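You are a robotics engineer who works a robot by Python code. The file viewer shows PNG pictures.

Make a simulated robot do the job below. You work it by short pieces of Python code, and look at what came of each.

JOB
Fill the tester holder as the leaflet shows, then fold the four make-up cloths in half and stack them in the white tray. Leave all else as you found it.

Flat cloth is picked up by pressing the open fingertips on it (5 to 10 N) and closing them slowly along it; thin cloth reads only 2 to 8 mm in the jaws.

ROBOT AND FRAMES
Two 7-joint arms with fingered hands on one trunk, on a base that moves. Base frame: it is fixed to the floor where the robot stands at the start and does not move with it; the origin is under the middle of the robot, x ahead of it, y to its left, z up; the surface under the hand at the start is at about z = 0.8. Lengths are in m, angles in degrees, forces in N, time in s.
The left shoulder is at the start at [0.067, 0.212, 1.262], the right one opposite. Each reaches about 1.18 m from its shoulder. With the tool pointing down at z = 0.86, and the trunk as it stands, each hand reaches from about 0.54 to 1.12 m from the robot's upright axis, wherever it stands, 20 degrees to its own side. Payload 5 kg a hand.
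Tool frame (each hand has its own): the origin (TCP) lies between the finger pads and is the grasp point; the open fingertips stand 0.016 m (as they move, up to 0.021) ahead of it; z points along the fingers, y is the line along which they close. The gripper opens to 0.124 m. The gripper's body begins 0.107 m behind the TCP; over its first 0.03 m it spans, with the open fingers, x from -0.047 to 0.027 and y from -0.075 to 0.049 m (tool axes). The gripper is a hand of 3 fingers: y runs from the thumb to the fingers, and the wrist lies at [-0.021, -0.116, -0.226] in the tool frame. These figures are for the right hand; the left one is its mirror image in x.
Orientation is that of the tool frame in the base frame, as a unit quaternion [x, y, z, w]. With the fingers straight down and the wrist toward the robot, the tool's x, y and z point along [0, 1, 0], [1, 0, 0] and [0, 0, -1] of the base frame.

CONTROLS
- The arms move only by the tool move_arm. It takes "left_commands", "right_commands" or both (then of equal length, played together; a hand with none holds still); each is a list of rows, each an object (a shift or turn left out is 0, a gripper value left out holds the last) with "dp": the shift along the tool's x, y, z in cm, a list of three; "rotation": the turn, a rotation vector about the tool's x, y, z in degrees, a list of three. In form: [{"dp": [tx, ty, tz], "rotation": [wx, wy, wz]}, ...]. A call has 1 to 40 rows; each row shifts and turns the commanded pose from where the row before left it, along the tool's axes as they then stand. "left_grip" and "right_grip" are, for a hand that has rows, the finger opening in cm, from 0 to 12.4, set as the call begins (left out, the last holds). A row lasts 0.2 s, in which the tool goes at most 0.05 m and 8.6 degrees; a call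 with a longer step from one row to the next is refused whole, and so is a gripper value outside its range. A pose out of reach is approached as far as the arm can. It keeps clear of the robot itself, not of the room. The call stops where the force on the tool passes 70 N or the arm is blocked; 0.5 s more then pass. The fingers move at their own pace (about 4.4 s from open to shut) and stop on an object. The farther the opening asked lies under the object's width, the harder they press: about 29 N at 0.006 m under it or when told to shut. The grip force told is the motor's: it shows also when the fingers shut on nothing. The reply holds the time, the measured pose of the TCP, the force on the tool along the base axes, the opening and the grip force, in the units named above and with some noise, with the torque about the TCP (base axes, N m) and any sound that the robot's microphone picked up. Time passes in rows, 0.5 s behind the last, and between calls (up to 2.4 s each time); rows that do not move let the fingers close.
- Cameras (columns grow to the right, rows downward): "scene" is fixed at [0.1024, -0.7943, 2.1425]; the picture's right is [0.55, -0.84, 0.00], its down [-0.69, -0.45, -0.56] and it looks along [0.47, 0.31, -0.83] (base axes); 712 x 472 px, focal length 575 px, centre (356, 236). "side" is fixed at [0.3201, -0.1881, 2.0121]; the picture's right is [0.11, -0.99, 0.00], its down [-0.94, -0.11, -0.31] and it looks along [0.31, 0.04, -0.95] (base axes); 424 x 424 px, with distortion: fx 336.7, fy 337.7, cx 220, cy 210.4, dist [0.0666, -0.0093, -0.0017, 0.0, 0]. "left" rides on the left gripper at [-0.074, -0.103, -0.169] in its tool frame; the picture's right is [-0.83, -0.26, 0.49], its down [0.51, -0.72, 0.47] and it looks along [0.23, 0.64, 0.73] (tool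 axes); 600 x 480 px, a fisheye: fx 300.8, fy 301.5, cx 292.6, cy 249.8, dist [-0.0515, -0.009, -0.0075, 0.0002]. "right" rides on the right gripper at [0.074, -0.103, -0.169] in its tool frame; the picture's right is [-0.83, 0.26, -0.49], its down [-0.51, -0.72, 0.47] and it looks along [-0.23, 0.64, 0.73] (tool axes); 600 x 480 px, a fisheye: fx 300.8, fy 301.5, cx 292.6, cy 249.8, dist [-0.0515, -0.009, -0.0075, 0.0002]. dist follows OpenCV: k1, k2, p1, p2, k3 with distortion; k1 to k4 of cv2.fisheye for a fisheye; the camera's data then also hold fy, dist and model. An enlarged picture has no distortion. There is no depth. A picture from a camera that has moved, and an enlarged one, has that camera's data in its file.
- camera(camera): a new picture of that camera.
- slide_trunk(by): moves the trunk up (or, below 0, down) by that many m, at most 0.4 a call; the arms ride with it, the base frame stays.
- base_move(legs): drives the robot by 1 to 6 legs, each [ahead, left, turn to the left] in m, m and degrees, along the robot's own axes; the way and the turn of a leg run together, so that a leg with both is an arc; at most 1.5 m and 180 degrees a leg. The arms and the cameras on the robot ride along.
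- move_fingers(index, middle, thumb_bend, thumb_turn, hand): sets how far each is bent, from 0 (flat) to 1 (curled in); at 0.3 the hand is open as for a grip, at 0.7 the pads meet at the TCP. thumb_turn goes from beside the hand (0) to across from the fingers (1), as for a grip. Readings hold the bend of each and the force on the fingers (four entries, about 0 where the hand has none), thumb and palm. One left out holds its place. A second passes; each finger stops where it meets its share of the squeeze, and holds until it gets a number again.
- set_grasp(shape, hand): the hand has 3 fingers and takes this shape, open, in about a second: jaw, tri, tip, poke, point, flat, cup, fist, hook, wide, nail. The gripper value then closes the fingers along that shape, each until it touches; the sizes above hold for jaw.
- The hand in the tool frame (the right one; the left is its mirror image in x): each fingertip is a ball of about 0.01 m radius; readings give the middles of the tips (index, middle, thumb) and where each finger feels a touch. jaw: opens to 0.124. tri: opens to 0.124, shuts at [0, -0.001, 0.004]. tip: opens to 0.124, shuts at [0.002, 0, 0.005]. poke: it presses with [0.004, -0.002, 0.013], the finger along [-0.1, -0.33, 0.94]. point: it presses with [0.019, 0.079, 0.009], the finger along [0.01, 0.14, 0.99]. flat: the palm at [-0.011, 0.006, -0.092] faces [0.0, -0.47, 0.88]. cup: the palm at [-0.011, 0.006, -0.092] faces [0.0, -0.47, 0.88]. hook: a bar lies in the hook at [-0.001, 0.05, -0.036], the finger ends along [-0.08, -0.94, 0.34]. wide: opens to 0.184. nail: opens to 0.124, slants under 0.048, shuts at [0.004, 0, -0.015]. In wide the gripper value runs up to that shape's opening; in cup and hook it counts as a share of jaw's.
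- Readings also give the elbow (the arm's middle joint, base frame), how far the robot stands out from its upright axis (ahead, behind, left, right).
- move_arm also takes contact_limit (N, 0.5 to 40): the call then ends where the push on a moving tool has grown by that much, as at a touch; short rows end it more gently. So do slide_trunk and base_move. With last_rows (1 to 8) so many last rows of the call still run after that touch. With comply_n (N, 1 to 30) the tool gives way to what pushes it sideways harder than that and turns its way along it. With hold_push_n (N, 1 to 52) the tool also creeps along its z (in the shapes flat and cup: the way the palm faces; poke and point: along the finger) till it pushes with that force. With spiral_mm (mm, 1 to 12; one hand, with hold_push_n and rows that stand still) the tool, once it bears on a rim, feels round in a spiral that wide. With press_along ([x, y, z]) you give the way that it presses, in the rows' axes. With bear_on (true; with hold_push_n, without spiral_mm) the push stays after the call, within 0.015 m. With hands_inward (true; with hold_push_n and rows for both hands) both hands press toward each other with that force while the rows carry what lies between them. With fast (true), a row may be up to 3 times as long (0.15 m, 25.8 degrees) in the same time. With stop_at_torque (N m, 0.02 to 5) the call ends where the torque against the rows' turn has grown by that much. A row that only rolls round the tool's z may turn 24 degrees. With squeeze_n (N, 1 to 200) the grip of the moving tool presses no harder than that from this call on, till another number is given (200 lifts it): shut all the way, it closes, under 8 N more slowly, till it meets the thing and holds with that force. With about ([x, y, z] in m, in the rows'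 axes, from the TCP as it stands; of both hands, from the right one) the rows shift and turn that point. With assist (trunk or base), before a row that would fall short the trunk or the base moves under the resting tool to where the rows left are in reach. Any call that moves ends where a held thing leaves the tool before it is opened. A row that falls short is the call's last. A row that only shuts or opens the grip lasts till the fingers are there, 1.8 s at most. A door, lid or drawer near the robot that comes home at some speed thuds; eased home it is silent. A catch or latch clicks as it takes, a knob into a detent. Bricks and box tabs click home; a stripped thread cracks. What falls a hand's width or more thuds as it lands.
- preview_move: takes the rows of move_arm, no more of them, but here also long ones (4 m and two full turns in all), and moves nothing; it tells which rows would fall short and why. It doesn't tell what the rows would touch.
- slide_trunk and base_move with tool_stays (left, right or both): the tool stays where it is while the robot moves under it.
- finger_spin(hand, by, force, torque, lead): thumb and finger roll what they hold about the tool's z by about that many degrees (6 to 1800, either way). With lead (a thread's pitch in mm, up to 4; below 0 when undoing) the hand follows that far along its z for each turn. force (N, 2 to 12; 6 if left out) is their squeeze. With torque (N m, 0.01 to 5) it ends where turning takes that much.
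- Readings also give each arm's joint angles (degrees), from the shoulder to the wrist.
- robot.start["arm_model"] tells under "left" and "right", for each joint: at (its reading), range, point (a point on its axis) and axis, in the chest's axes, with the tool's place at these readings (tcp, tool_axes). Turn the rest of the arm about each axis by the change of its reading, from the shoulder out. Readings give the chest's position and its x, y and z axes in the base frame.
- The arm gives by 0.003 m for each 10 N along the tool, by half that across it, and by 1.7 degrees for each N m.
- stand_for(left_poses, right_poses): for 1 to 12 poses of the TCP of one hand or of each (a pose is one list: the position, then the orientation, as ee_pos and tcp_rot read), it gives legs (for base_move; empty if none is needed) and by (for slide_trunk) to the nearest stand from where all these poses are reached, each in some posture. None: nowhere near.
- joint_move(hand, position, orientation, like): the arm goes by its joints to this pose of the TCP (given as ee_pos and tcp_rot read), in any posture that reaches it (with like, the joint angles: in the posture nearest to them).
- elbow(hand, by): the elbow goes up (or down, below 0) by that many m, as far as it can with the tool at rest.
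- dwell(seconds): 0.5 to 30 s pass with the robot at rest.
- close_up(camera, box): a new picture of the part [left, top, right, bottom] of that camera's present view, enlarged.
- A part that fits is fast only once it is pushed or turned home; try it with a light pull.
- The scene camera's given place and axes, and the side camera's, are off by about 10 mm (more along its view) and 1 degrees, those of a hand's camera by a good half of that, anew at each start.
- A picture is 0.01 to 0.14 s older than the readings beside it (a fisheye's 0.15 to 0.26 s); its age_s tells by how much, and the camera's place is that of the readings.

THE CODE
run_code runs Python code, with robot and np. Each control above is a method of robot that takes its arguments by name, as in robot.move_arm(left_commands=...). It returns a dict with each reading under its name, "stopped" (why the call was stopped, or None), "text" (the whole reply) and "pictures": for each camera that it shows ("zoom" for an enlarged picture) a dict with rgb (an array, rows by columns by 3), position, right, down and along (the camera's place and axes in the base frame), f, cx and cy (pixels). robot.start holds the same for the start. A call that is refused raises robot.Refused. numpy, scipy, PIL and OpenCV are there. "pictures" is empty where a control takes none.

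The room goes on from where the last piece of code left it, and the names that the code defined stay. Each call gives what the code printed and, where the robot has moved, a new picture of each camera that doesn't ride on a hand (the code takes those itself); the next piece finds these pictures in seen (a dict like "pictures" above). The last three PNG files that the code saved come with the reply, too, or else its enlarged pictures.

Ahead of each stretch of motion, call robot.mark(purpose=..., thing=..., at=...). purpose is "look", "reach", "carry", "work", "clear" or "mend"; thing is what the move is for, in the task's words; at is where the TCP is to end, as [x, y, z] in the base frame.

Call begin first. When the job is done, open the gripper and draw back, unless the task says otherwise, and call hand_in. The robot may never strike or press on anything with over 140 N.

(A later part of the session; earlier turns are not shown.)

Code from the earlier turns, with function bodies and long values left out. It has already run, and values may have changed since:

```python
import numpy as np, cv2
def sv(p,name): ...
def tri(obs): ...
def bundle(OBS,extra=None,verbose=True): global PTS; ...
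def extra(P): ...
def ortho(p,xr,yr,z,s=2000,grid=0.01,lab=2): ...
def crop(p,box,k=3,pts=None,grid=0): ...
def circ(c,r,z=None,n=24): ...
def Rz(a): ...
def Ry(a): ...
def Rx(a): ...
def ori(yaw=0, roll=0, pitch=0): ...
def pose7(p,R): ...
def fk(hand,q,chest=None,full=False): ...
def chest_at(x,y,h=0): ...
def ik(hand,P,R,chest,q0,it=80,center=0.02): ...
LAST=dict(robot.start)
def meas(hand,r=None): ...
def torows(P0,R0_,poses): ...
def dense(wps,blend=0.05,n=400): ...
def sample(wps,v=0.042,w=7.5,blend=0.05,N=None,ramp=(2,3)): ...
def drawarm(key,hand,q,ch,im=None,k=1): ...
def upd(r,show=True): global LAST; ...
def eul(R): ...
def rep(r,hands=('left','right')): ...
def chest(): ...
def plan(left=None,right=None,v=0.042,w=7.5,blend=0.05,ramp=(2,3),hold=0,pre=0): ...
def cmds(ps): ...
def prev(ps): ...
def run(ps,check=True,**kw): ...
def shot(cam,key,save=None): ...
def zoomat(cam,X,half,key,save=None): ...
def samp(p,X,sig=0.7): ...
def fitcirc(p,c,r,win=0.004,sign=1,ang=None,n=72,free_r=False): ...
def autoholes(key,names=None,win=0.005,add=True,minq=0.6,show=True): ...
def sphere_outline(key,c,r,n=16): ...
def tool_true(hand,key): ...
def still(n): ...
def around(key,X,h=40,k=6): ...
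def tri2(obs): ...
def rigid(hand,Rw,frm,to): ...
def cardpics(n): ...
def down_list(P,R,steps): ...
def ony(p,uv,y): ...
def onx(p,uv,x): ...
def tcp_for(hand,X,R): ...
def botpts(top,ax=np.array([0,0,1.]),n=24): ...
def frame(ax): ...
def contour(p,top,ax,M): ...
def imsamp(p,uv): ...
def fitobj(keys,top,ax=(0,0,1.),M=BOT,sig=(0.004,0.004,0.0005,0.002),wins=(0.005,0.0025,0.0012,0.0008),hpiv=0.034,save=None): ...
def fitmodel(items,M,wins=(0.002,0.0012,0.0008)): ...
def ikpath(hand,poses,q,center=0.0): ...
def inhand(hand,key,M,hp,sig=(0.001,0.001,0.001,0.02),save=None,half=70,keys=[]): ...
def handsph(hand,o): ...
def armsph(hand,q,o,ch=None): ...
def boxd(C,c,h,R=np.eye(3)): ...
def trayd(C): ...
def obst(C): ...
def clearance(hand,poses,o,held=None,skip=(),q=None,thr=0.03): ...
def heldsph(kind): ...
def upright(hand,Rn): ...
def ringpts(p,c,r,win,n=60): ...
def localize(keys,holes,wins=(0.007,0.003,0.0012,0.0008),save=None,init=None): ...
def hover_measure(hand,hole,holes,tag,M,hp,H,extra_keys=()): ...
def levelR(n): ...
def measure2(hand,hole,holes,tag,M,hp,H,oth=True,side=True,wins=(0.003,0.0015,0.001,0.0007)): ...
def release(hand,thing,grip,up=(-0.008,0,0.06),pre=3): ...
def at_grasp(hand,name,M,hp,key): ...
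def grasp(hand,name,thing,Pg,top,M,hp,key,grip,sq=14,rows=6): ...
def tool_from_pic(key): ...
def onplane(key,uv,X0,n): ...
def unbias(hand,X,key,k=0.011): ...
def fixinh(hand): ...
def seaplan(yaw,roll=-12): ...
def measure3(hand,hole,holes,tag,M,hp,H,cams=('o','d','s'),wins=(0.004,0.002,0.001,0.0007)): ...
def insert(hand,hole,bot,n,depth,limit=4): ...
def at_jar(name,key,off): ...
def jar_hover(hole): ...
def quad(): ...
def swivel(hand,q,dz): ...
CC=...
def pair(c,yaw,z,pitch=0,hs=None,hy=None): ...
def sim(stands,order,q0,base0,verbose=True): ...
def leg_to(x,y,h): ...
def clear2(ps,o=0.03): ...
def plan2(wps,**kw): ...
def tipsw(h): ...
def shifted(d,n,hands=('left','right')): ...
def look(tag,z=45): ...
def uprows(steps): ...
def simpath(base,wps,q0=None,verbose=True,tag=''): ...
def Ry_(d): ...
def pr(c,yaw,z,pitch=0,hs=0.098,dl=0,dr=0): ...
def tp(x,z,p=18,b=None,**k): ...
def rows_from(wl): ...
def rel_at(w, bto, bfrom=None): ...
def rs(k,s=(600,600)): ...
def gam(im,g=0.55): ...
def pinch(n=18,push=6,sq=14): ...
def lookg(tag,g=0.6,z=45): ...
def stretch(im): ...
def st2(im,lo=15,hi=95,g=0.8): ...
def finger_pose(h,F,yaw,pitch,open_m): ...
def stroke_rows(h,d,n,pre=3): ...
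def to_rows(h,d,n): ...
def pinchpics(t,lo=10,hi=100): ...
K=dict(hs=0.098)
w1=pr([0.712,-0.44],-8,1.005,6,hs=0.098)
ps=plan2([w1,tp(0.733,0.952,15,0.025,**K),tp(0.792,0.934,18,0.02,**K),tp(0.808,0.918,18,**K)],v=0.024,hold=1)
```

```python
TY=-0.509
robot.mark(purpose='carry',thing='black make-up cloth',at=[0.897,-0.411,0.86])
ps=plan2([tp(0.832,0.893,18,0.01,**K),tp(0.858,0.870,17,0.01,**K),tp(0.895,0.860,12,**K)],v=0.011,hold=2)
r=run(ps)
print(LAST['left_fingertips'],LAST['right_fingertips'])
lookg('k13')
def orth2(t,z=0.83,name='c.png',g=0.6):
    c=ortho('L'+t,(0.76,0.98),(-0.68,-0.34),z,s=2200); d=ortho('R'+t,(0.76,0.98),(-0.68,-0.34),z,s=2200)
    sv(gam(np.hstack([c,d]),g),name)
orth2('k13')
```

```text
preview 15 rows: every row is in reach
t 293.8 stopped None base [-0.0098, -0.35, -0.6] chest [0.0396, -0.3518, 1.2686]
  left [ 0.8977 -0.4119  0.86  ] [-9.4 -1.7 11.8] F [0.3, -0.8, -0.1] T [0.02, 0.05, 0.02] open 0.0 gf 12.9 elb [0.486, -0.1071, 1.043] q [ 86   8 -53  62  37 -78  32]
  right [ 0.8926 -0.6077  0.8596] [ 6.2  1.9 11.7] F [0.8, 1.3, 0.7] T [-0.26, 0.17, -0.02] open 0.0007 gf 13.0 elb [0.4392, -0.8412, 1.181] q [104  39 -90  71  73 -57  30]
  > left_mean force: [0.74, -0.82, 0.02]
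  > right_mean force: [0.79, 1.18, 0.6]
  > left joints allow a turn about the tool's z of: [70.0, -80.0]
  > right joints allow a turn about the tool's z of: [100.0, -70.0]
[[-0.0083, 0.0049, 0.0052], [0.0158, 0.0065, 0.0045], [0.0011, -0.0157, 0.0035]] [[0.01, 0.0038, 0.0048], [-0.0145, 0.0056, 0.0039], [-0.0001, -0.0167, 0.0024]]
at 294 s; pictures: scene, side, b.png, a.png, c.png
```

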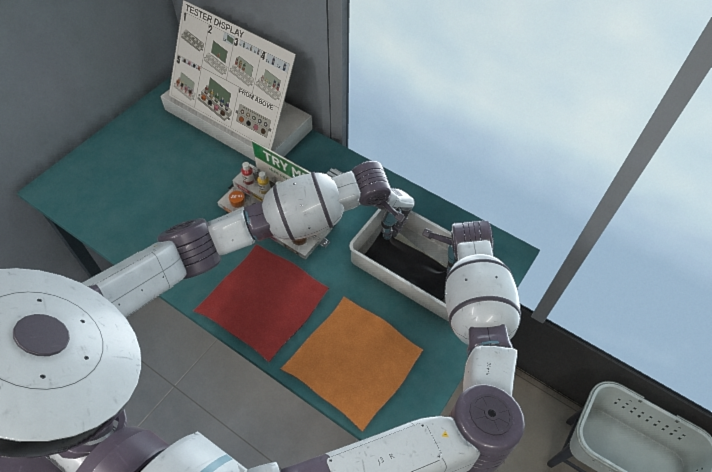

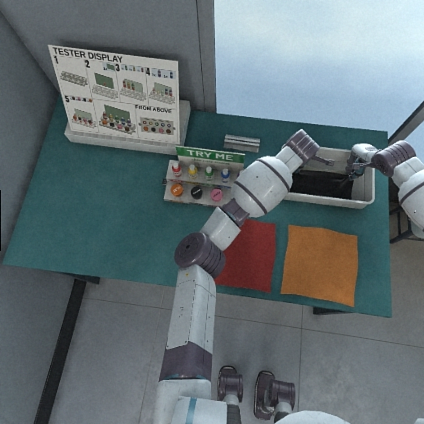

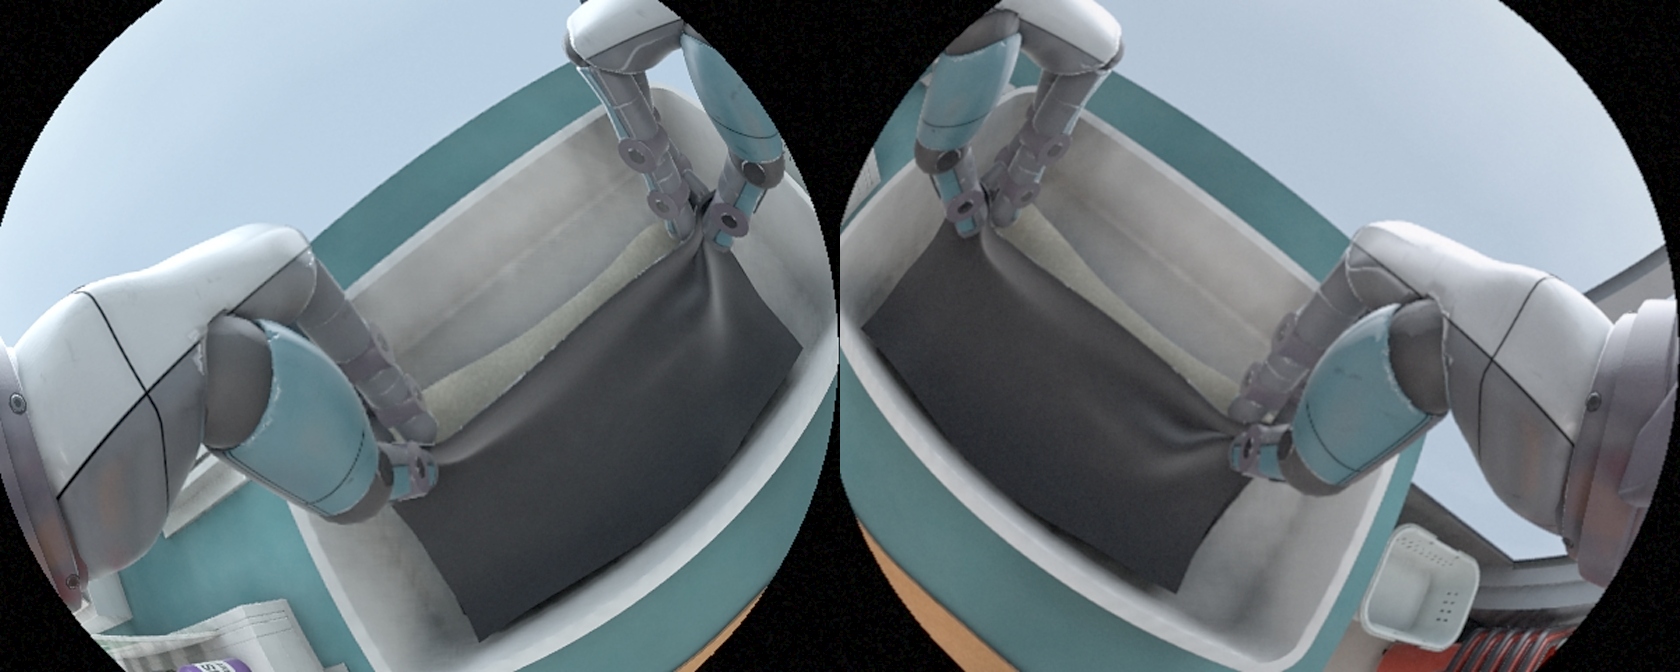

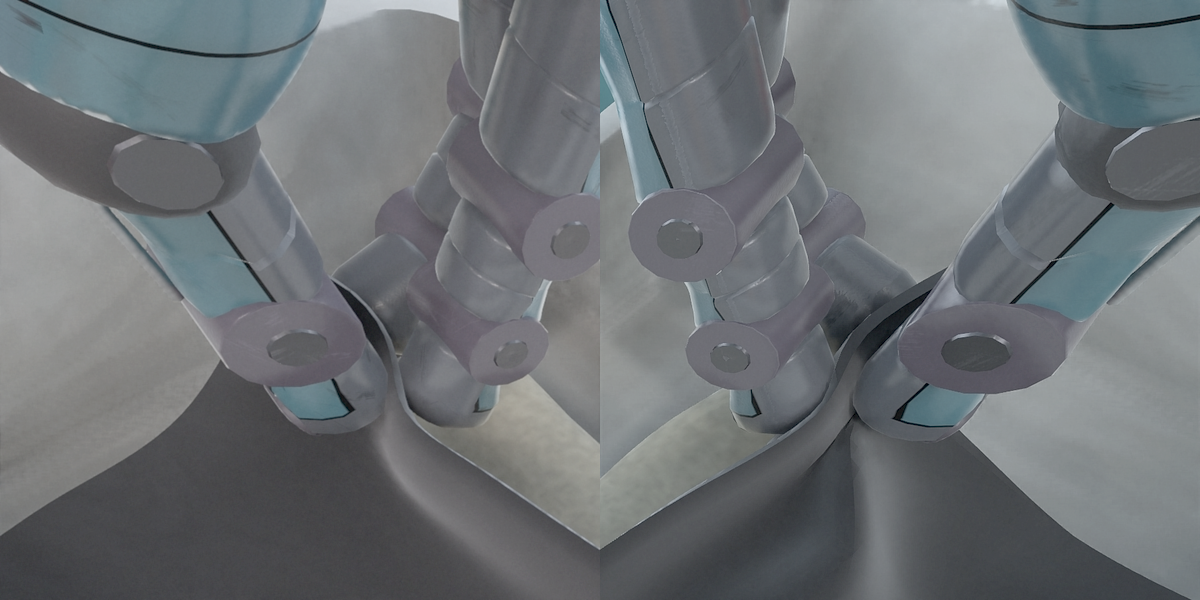

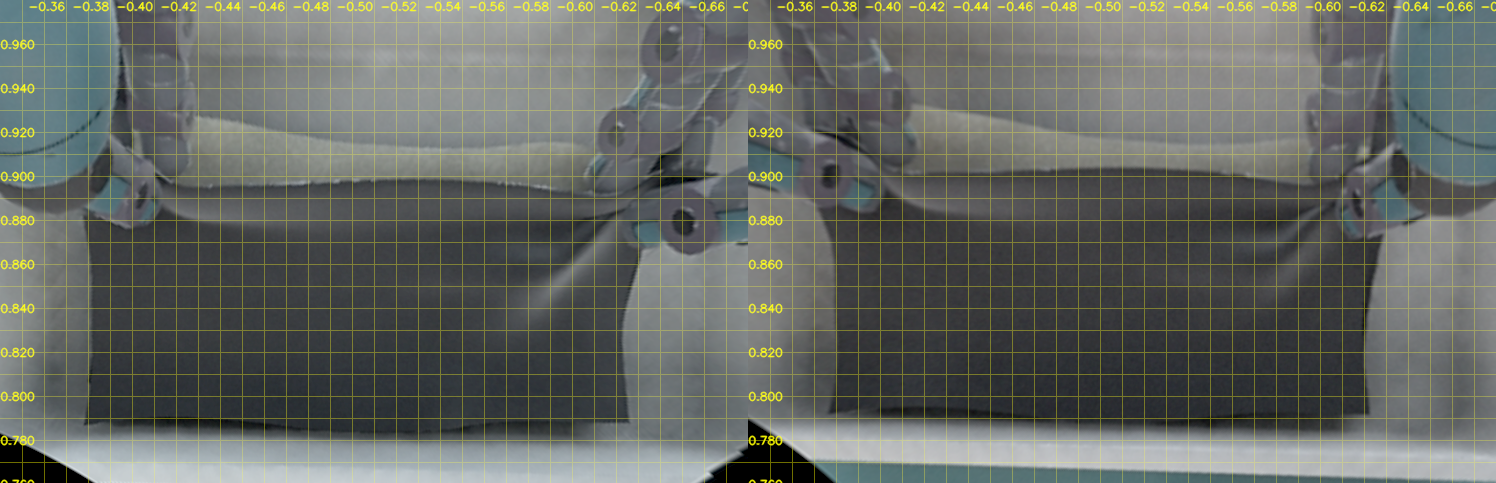

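```python
robot.mark(purpose='carry',thing='black make-up cloth',at=[0.911,-0.412,0.856])
ps=plan2([tp(0.908,0.856,6,**K)],v=0.006,ramp=(1,1))
r=run(ps)
robot.mark(purpose='clear',thing='black make-up cloth',at=[0.89,-0.412,0.935])
seq=[(0.909,0.856,4),(0.910,0.856,1),(0.911,0.856,-2),(0.913,0.857,-6),(0.915,0.859,-10),(0.917,0.866,-12),(0.917,0.88,-12),(0.912,0.90,-9),(0.90,0.925,-5),(0.89,0.935,-3),(0.89,0.935,-3)]
ps=rows_from([tp(*s,**K) for s in seq])
r=run(ps,left_grip=1.8,right_grip=1.8)
lookg('k14'); orth2('k14')
```

```text
preview 4 rows: every row is in reach
t 295.0 stopped None base [-0.0098, -0.35, -0.6] chest [0.039, -0.3517, 1.2696]
  left [ 0.9103 -0.4117  0.8559] [-9.5 -0.8  6.2] F [0.1, -0.8, -0.5] T [0.01, 0.01, 0.03] open 0.0 gf 13.5 elb [0.481, -0.098, 1.0381] q [ 85   9 -54  64  33 -74  34]
  right [ 0.9056 -0.6081  0.856 ] [6.5 0.8 6.2] F [0.6, 1.1, 0.6] T [-0.21, 0.14, -0.03] open 0.0007 gf 13.3 elb [0.434, -0.846, 1.1772] q [103  40 -90  72  67 -52  33]
  > left joints allow a turn about the tool's z of: [70.0, -80.0]
  > right joints allow a turn about the tool's z of: [110.0, -80.0]
preview 11 rows: every row is in reach
t 297.5 stopped None base [-0.0098, -0.35, -0.6] chest [0.0394, -0.3517, 1.2694]
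  left [ 0.8924 -0.4114  0.9353] [-9.4  0.1 -3.1] F [0.6, 0.1, 0.1] T [-0.01, 0.1, -0.01] open 0.0194 gf 0.0 elb [0.476, -0.0592, 1.0378] q [ 85  14 -54  79  28 -77  40]
  right [ 0.8873 -0.608   0.9352] [ 6.4 -0.4 -3. ] F [0.9, 0.7, 0.5] T [-0.24, 0.17, -0.04] open 0.0196 gf 0.1 elb [0.4011, -0.8919, 1.207] q [106  47 -90  87  58 -52  44]
  > left joints allow a turn about the tool's z of: [110.0, -110.0]
  > right joints allow a turn about the tool's z of: [160.0, -120.0]
at 298 s; pictures: scene, side, b.png, a.png, c.png
```

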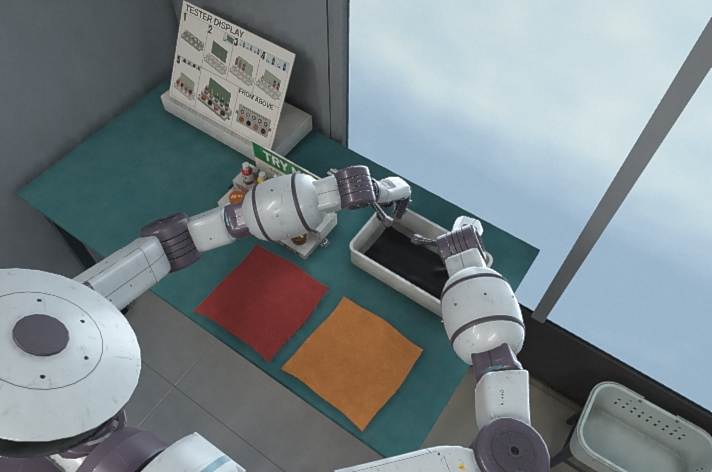

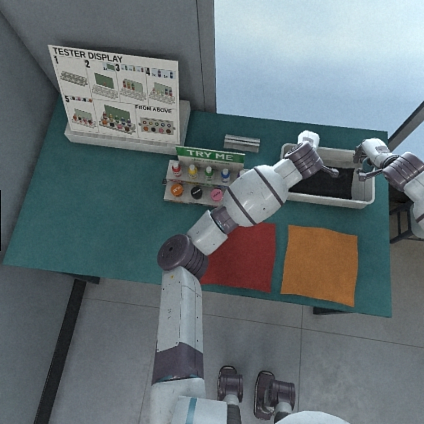

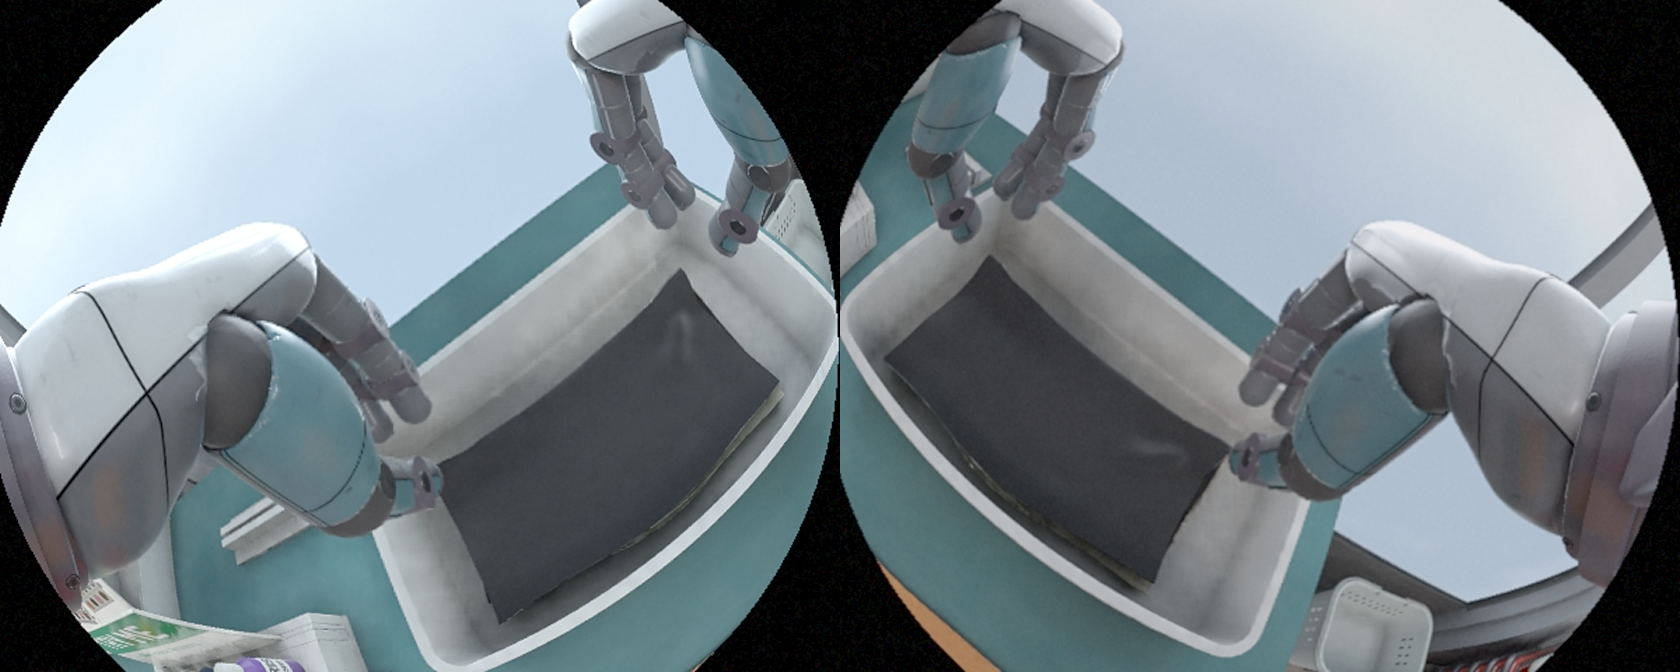

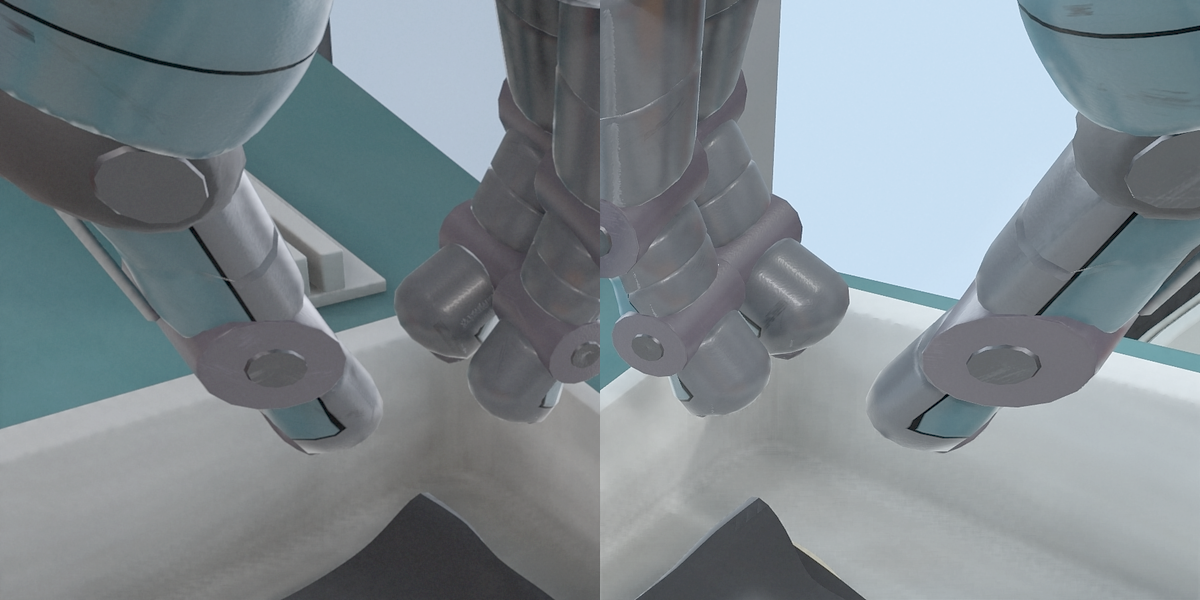

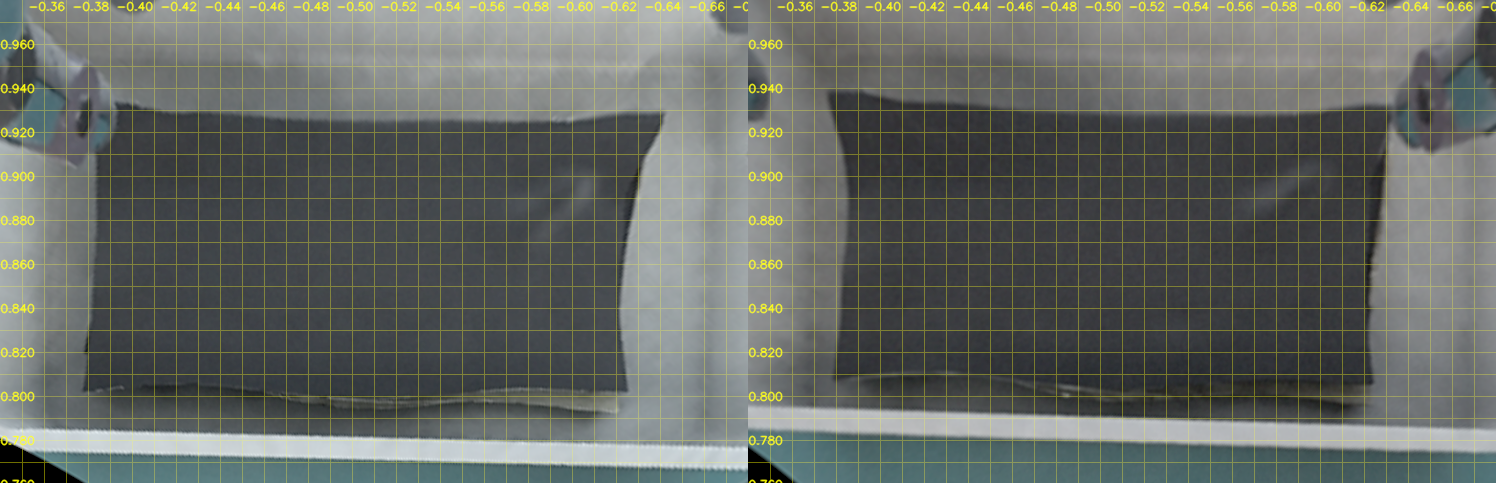

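```python
for nm,l,rr in(('NL',(498,623),(44,358)),('NR',(779,381),(315,583)),('FL',(436,463),(150,255)),('FR',(681,268),(392,446))):
    print(nm,tri([('Lk14',(l[0]/1.4,l[1]/1.4)),('Rk14',(rr[0]/1.4,rr[1]/1.4))]))
zoomat('left',np.array([0.805,-0.48,0.83]),90,'n1'); zoomat('right',np.array([0.805,-0.54,0.83]),90,'n2')
sv(np.hstack([st2(rs('n1',(800,800)),3,110,0.6),st2(rs('n2',(800,800)),3,110,0.6)]),'b.png')
c,yaw=CC['red']
robot.mark(purpose='reach',thing='red make-up cloth',at=[0.562,-0.131,0.82])
w1=pr([0.76,-0.46],-1.5,0.955,-2); w1['b']=0.06
w2=pr([0.60,-0.27],yaw,0.93,0); w2['b']=0.05
ps=plan2([w1,w2,pr(c,yaw,0.88)],v=0.042,hold=1)
clear2(ps,0.016)
r=run(ps,left_grip=3.2,right_grip=3.2)
shot('left','Lr0'); shot('right','Rr0')
a=ortho('Lr0',(0.42,0.71),(-0.38,-0.08),0.810,s=2400)
b=ortho('Rr0',(0.42,0.71),(-0.38,-0.08),0.810,s=2400)
sv(gam(np.hstack([a,b]),0.7),'a.png')
```

```text
NL [ 0.8063 -0.3771  0.8284]
NR [ 0.804  -0.6226  0.8345]
FL [ 0.9079 -0.405   0.8755]
FR [ 0.9114 -0.6215  0.862 ]
{'wall': 0.291, 'arms': 0.038, 'err': 0.0, 'lim': 9.529} {} L [ 51  61 -41 134  35 -76  52] R [ 99  34 -95 128  33 -86  89]
preview 15 rows: every row is in reach
t 301.0 stopped None base [-0.0098, -0.35, -0.6] chest [0.0397, -0.3521, 1.2689]
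  left [ 0.5621 -0.1312  0.8811] [-8.3  0.1  0.1] F [0.5, -0.1, 0.1] T [0.01, 0.07, 0.01] open 0.0308 gf 0.0 elb [0.1991, 0.266, 1.0459] q [ 52  61 -42 134  35 -76  52]
  right [ 0.5612 -0.3268  0.8793] [ 7.5 -0.1 -0.4] F [0.8, 0.7, 0.6] T [-0.24, 0.16, -0.02] open 0.032 gf 0.1 elb [0.453, -0.8041, 1.1392] q [ 99  34 -96 128  33 -86  90]
  > left joints allow a turn about the tool's z of: [230.0, -50.0]
  > right joints allow a turn about the tool's z of: [80.0, -250.0]
at 301 s; pictures: scene, side, b.png, a.png
```

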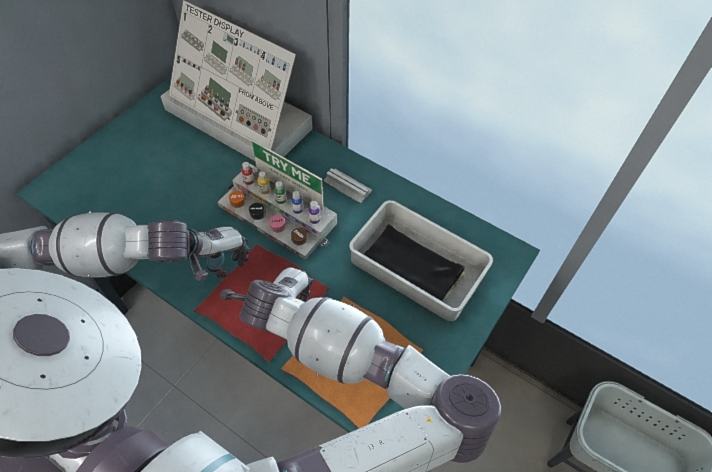

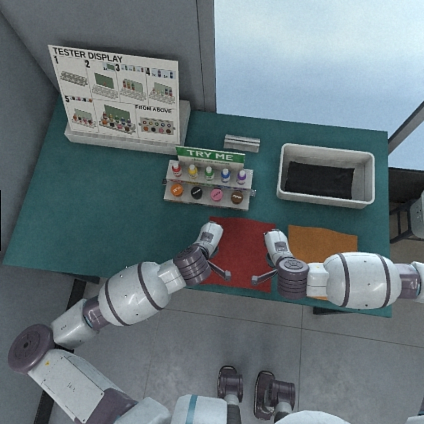

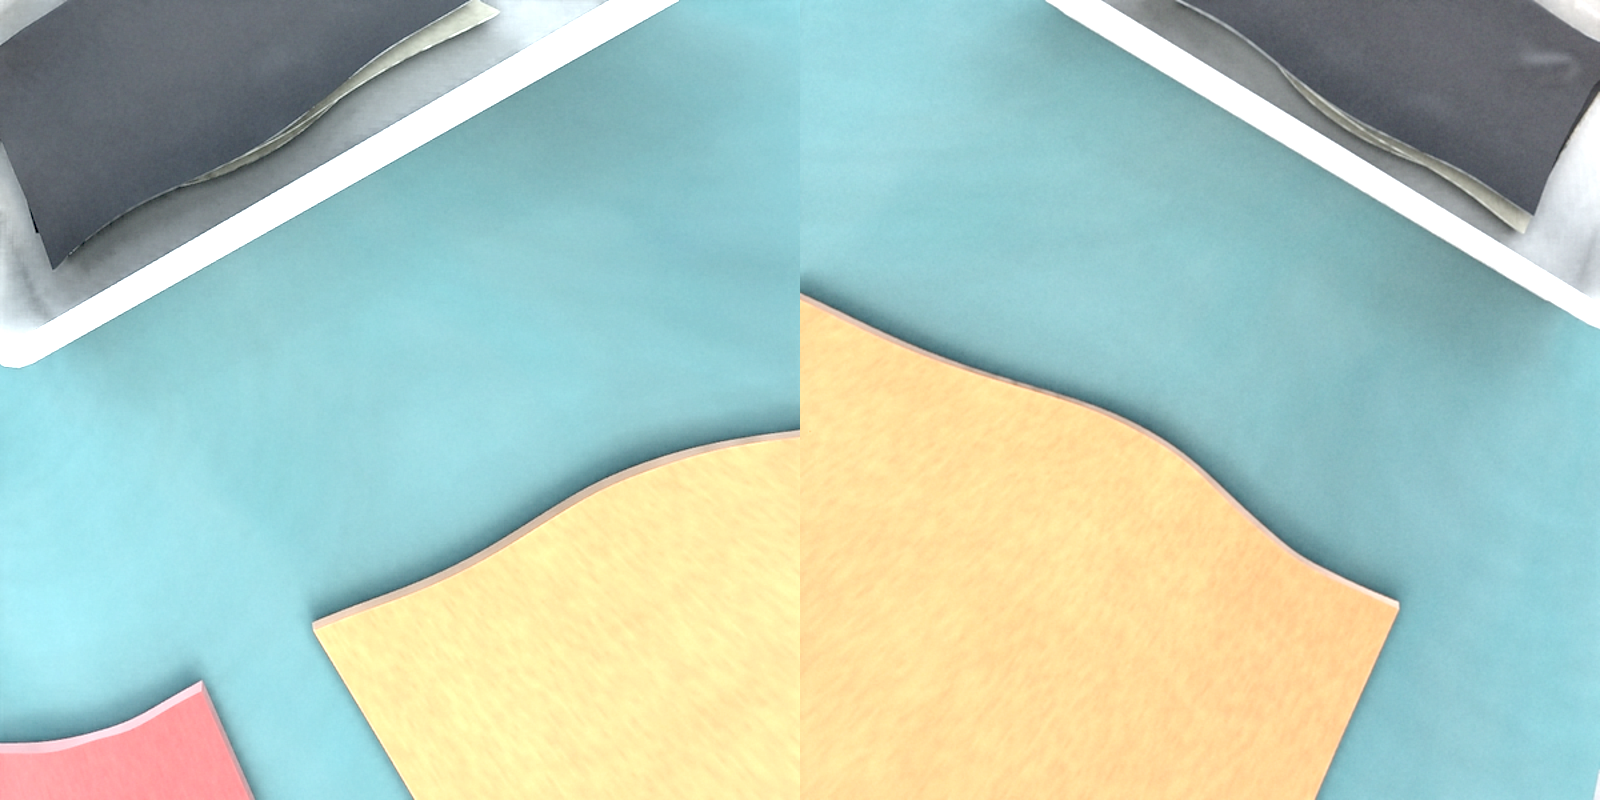

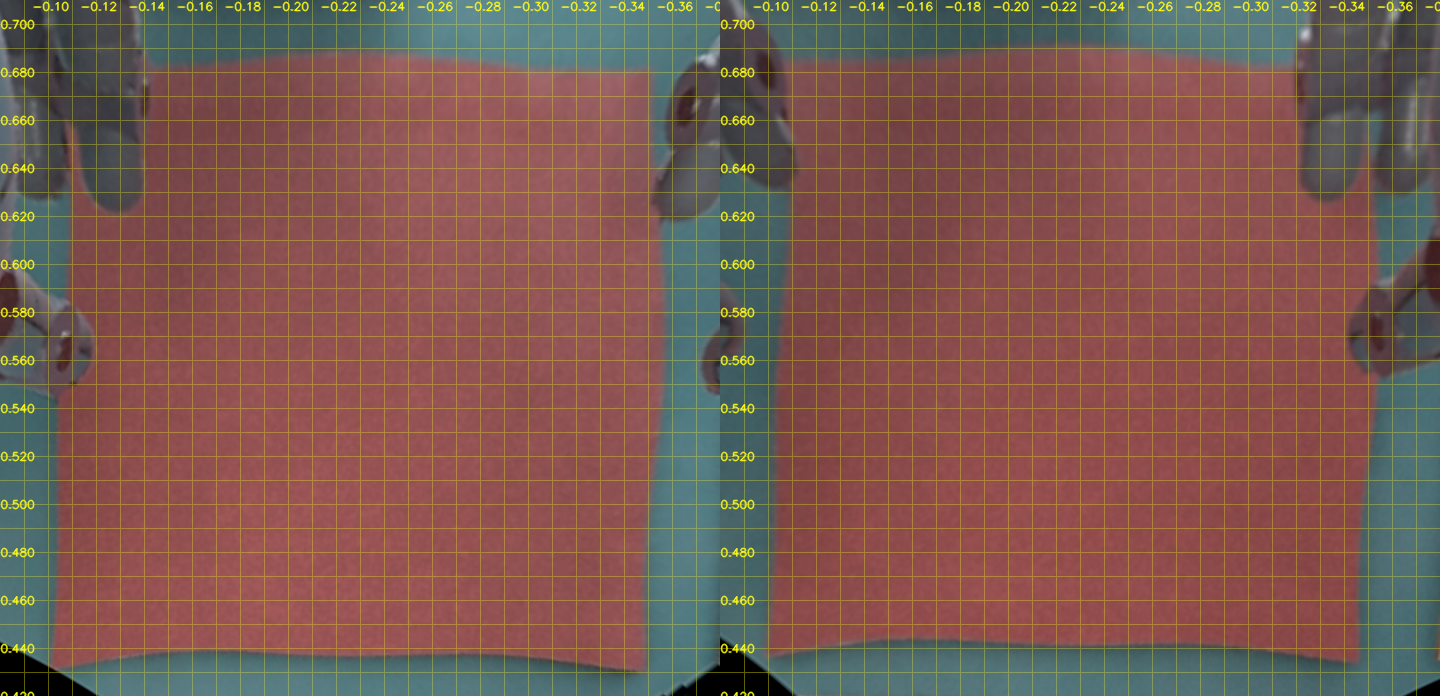

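```python
def gather1(c,yaw,thing):
    w=pr(c,yaw,0.823)
    robot.mark(purpose='reach',thing=thing,at=[float(v) for v in w['left'][0]])
    r=run(plan2([w],v=0.022,ramp=(1,3)))
    robot.mark(purpose='work',thing=thing,at=[float(v) for v in w['left'][0]])
    upd(robot.move_arm(left_commands=still(3),right_commands=still(3),hold_push_n=6))
    upd(robot.move_arm(left_commands=still(5),right_commands=still(5),hold_push_n=6,left_grip=1.2,right_grip=1.2,squeeze_n=14))
    print(LAST['left_fingertips'],LAST['right_fingertips'])
    st=[0.006,0.005,0.001,0,0]
    upd(robot.move_arm(left_commands=uprows(st),right_commands=uprows(st),left_grip=3.7,right_grip=3.7))
    print(tipsw('left'),tipsw('right'))
def ridgepics(t,c,lo=10,hi=170):
    shot('left','L'+t); shot('right','R'+t)
    xr=(round(c[0]-0.14,2),round(c[0]+0.15,2)); yr=(round(c[1]-0.15,2),round(c[1]+0.15,2))
    sv(st2(np.hstack([ortho('L'+t,xr,yr,0.810,s=2400),ortho('R'+t,xr,yr,0.810,s=2400)]),lo,hi),'c.png')
    PL=meas('left')[0].copy(); PR=meas('right')[0].copy(); PL[2]=PR[2]=0.817
    zoomat('left',PR,45,'n1'); zoomat('right',PL,45,'n2'); zoomat('left',PL,60,'n3'); zoomat('right',PR,60,'n4')
    sv(np.vstack([np.hstack([st2(rs('n2'),lo,hi),st2(rs('n1'),lo,hi)]),np.hstack([st2(rs('n3'),lo,hi),st2(rs('n4'),lo,hi)])]),'b.png')
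cr=(0.559,-0.230)
gather1(cr,-1.0,'red make-up cloth')
ridgepics('r1',cr)
```

```text
preview 5 rows: every row is in reach
t 302.4 stopped None base [-0.0098, -0.35, -0.6] chest [0.0395, -0.3518, 1.2692]
  left [ 0.5607 -0.1321  0.8229] [-8.8  0.1  0.2] F [0.5, 0.0, 0.3] T [0.02, 0.09, 0.01] open 0.0308 gf 0.1 elb [0.186, 0.261, 1.03] q [ 48  60 -44 131  29 -71  52]
  right [ 0.5566 -0.3272  0.8232] [7.5 0.1 0.2] F [1.1, 0.8, 0.8] T [-0.26, 0.21, -0.01] open 0.032 gf 0.0 elb [0.443, -0.8029, 1.1079] q [ 95  34 -98 125  28 -83  90]
  > left joints allow a turn about the tool's z of: [230.0, -50.0]
  > right joints allow a turn about the tool's z of: [80.0, -70.0]
t 303.5 stopped None base [-0.0098, -0.35, -0.6] chest [0.0388, -0.3518, 1.2692]
  left [ 0.5607 -0.1322  0.8187] [-8.8  0.2  0. ] F [0.5, 0.2, 5.4] T [0.05, 0.05, 0.03] open 0.0309 gf 0.0 elb [0.185, 0.26, 1.0281] q [ 48  60 -45 131  28 -70  52]
  right [ 0.5563 -0.3274  0.819 ] [7.5 0.1 0.2] F [1.0, 0.4, 3.8] T [-0.26, 0.18, -0.02] open 0.0332 gf 0.0 elb [0.4419, -0.8029, 1.1059] q [ 94  34 -98 125  27 -83  90]
  > left_mean force: [0.64, 0.09, 2.43]
  > right_mean force: [1.03, 0.66, 2.02]
  > left joints allow a turn about the tool's z of: [230.0, -60.0]
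  > right joints allow a turn about the tool's z of: [80.0, -70.0]
t 306.6 stopped None base [-0.0098, -0.35, -0.6] chest [0.0388, -0.3519, 1.2692]
  left [ 0.5607 -0.1325  0.8179] [-8.9  0.2 -0.3] F [2.3, -2.1, 6.6] T [0.06, 0.01, 0.0] open 0.0092 gf 0.7 elb [0.183, 0.2611, 1.0281] q [ 47  60 -45 131  28 -70  52]
  right [ 0.5563 -0.3275  0.8179] [7.  0.1 0.1] F [2.3, 1.9, 5.4] T [-0.24, 0.11, -0.02] open 0.0082 gf 0.5 elb [0.4411, -0.8019, 1.1029] q [ 94  34 -98 125  27 -83  91]
  > left_mean force: [2.17, -1.96, 6.77]
  > right_mean force: [2.23, 1.67, 6.18]
  > left joints allow a turn about the tool's z of: [230.0, -60.0]
  > right joints allow a turn about the tool's z of: [80.0, -70.0]
[[-0.0083, 0.0113, 0.0044], [0.0158, 0.0134, 0.0048], [0.0003, -0.0119, 0.0019]] [[0.0085, 0.0107, 0.0051], [-0.0153, 0.0125, 0.0041], [0.0011, -0.0131, 0.0022]]
t 307.7 stopped None base [-0.0098, -0.35, -0.6] chest [0.0394, -0.3518, 1.2691]
  left [ 0.5608 -0.1321  0.8275] [-8.8  0.1 -0.1] F [0.7, -0.2, 0.2] T [0.04, 0.12, 0.01] open 0.0377 gf 0.0 elb [0.1859, 0.262, 1.0308] q [ 48  60 -44 132  29 -71  52]
  right [ 0.5562 -0.3274  0.8275] [7.  0.1 0.2] F [1.0, 0.8, 0.5] T [-0.26, 0.19, -0.02] open 0.0366 gf 0.0 elb [0.4421, -0.803, 1.107] q [ 94  34 -98 126  28 -84  90]
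  > left_mean force: [0.5, 0.03, 0.04]
  > right_mean force: [1.0, 0.74, 0.42]
  > left joints allow a turn about the tool's z of: [230.0, -50.0]
  > right joints allow a turn about the tool's z of: [80.0, -70.0]
[[ 0.5872 -0.1444  0.8227]
 [ 0.591  -0.1206  0.8238]
 [ 0.5326 -0.1282  0.8245]] [[ 0.5833 -0.3152  0.8225]
 [ 0.5868 -0.3387  0.8219]
 [ 0.5269 -0.3306  0.8242]]
at 308 s; pictures: scene, side, c.png, b.png
```

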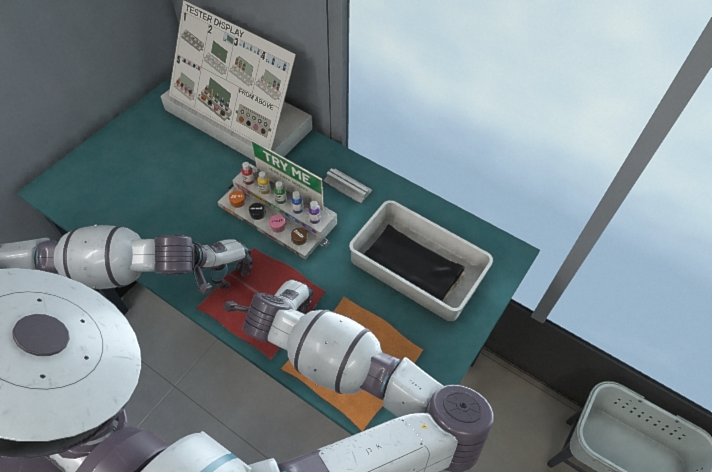

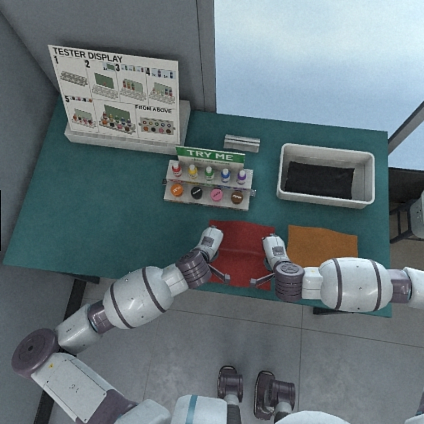

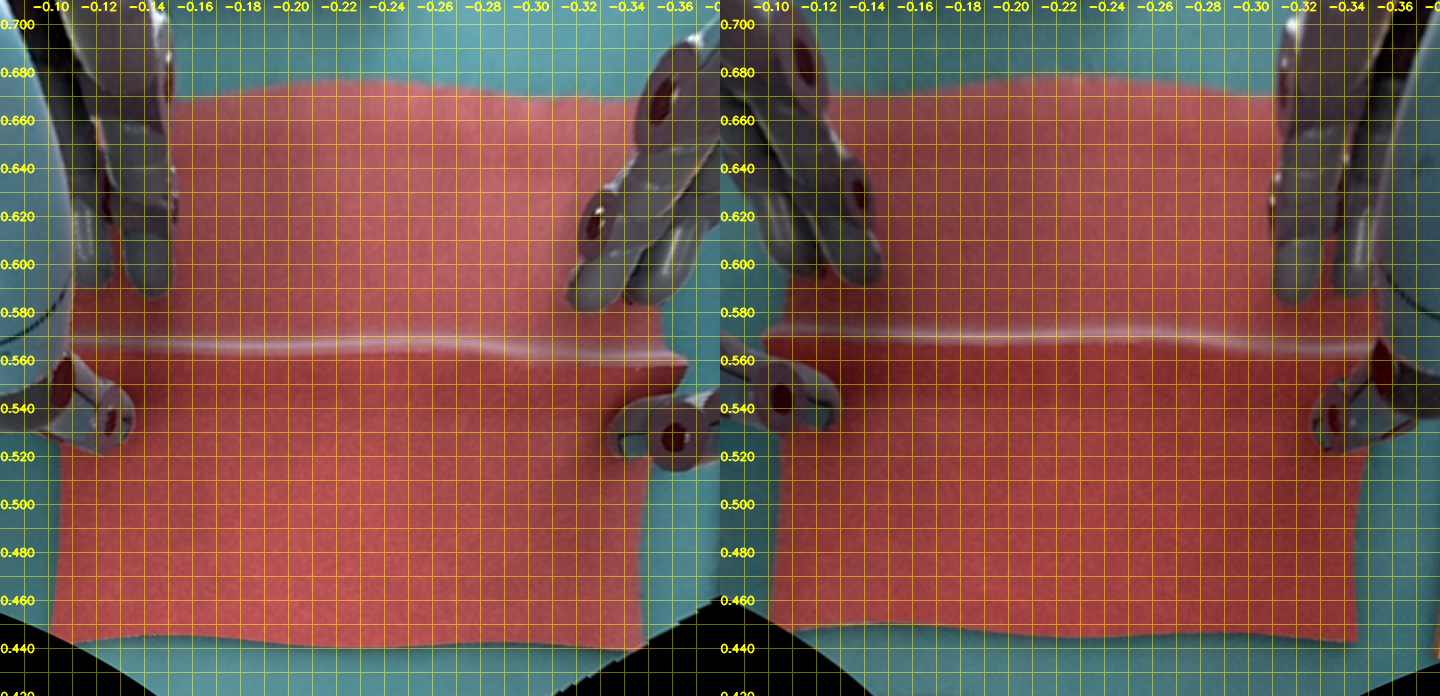

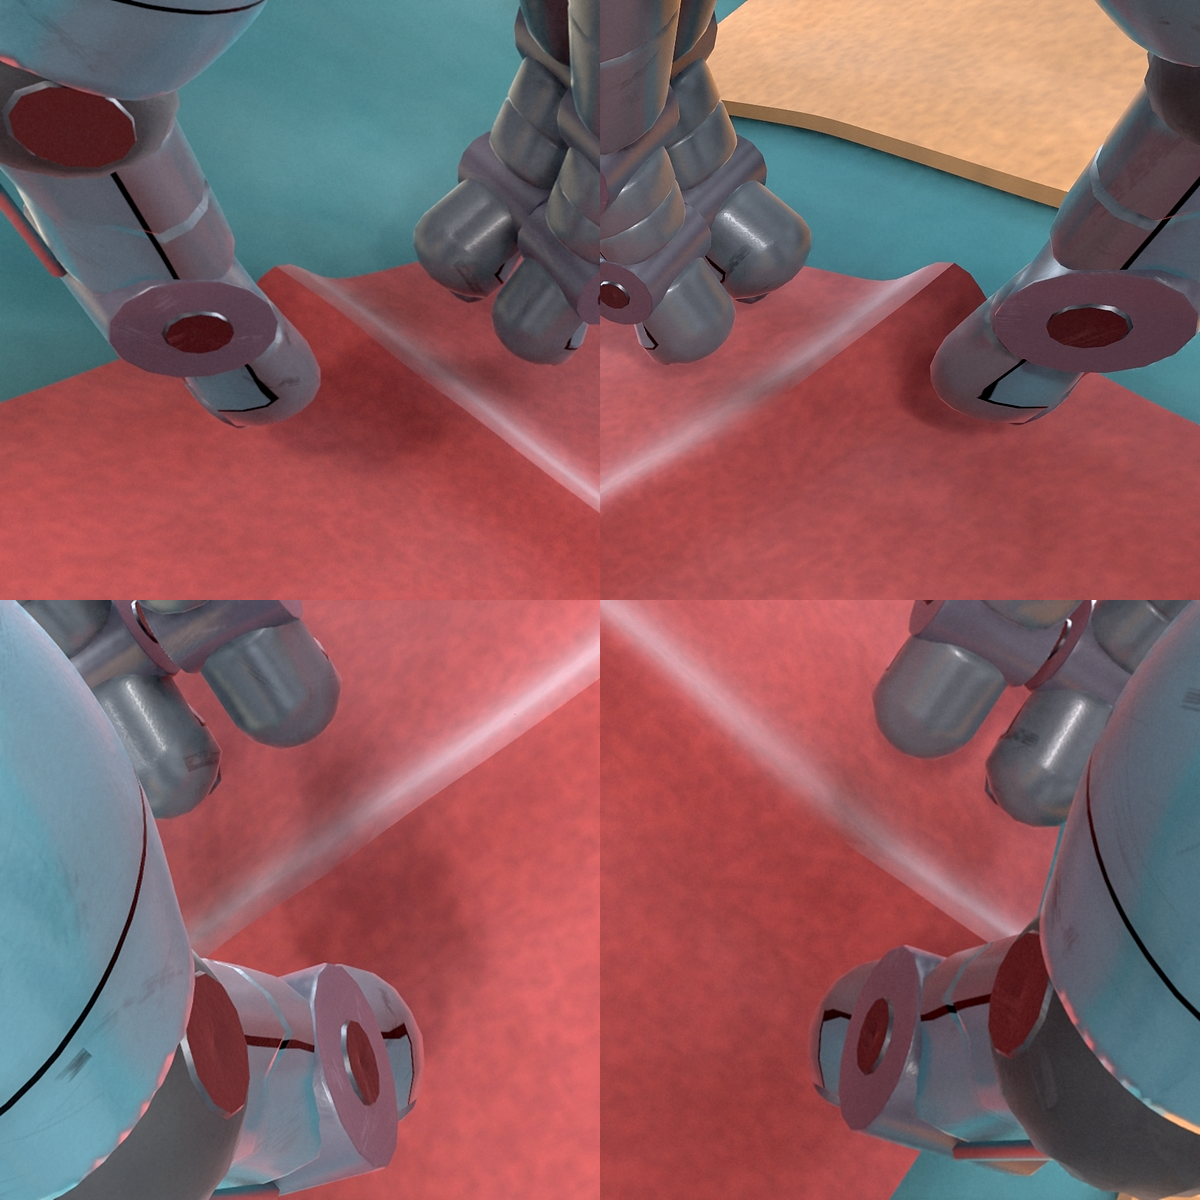

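```python
def gather2(thing,dl=0,dr=0):
    PL,RL=meas('left'); PR,RR=meas('right')
    robot.mark(purpose='work',thing=thing,at=[float(PL[0]+dl),float(PL[1]),0.819])
    upd(robot.move_arm(left_commands=to_rows('left',[dl,0,0.8215-PL[2]],2)+still(2),right_commands=to_rows('right',[dr,0,0.8215-PR[2]],2)+still(2),hold_push_n=6))
    upd(robot.move_arm(left_commands=still(6),right_commands=still(6),hold_push_n=6,left_grip=0,right_grip=0,squeeze_n=12))
    print(LAST['left_fingertips'],LAST['right_fingertips'])
gather2('red make-up cloth',-0.0015,-0.0005)
pinchpics('r2',10,170)
```

```text
t 309.0 stopped None base [-0.0098, -0.35, -0.6] chest [0.0384, -0.3522, 1.2691]
  left [ 0.5596 -0.1319  0.8183] [-8.8  0.2 -0.3] F [1.2, 0.2, 7.9] T [0.06, 0.06, 0.03] open 0.0355 gf 0.0 elb [0.1832, 0.2609, 1.028] q [ 47  60 -44 131  28 -70  52]
  right [ 0.5566 -0.3277  0.8187] [7. 0. 0.] F [1.7, 0.5, 6.3] T [-0.24, 0.06, 0.02] open 0.0374 gf 0.0 elb [0.4399, -0.8021, 1.1009] q [ 94  34 -98 125  26 -84  90]
  > left_mean force: [1.21, 0.46, 6.76]
  > right_mean force: [1.3, 0.24, 5.84]
  > left joints allow a turn about the tool's z of: [230.0, -60.0]
  > right joints allow a turn about the tool's z of: [80.0, -70.0]
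t 312.1 stopped None base [-0.0098, -0.35, -0.6] chest [0.0389, -0.3521, 1.2691]
  left [ 0.5601 -0.1327  0.8181] [-8.8  0.  -0.3] F [2.7, -2.6, 7.3] T [-0.04, 0.07, 0.05] open 0.0071 gf 12.1 elb [0.1819, 0.261, 1.027] q [ 47  60 -44 131  28 -70  52]
  right [ 0.5562 -0.3271  0.8186] [ 7.   0.2 -0. ] F [3.2, 2.4, 5.4] T [-0.18, 0.09, 0.0] open 0.0095 gf 12.1 elb [0.44, -0.802, 1.1001] q [ 94  34 -98 125  26 -84  90]
  > left_mean force: [2.14, -0.93, 5.65]
  > right_mean force: [2.44, 1.45, 5.37]
  > left joints allow a turn about the tool's z of: [230.0, -60.0]
  > right joints allow a turn about the tool's z of: [80.0, -70.0]
[[-0.0079, 0.0056, 0.0049], [0.0165, 0.0109, 0.0028], [0.0002, -0.017, 0.0028]] [[0.0071, 0.0124, 0.0048], [-0.0165, 0.0197, 0.0032], [0.0011, -0.0087, 0.0027]]
at 312 s; pictures: scene, side, b.png, a.png
```

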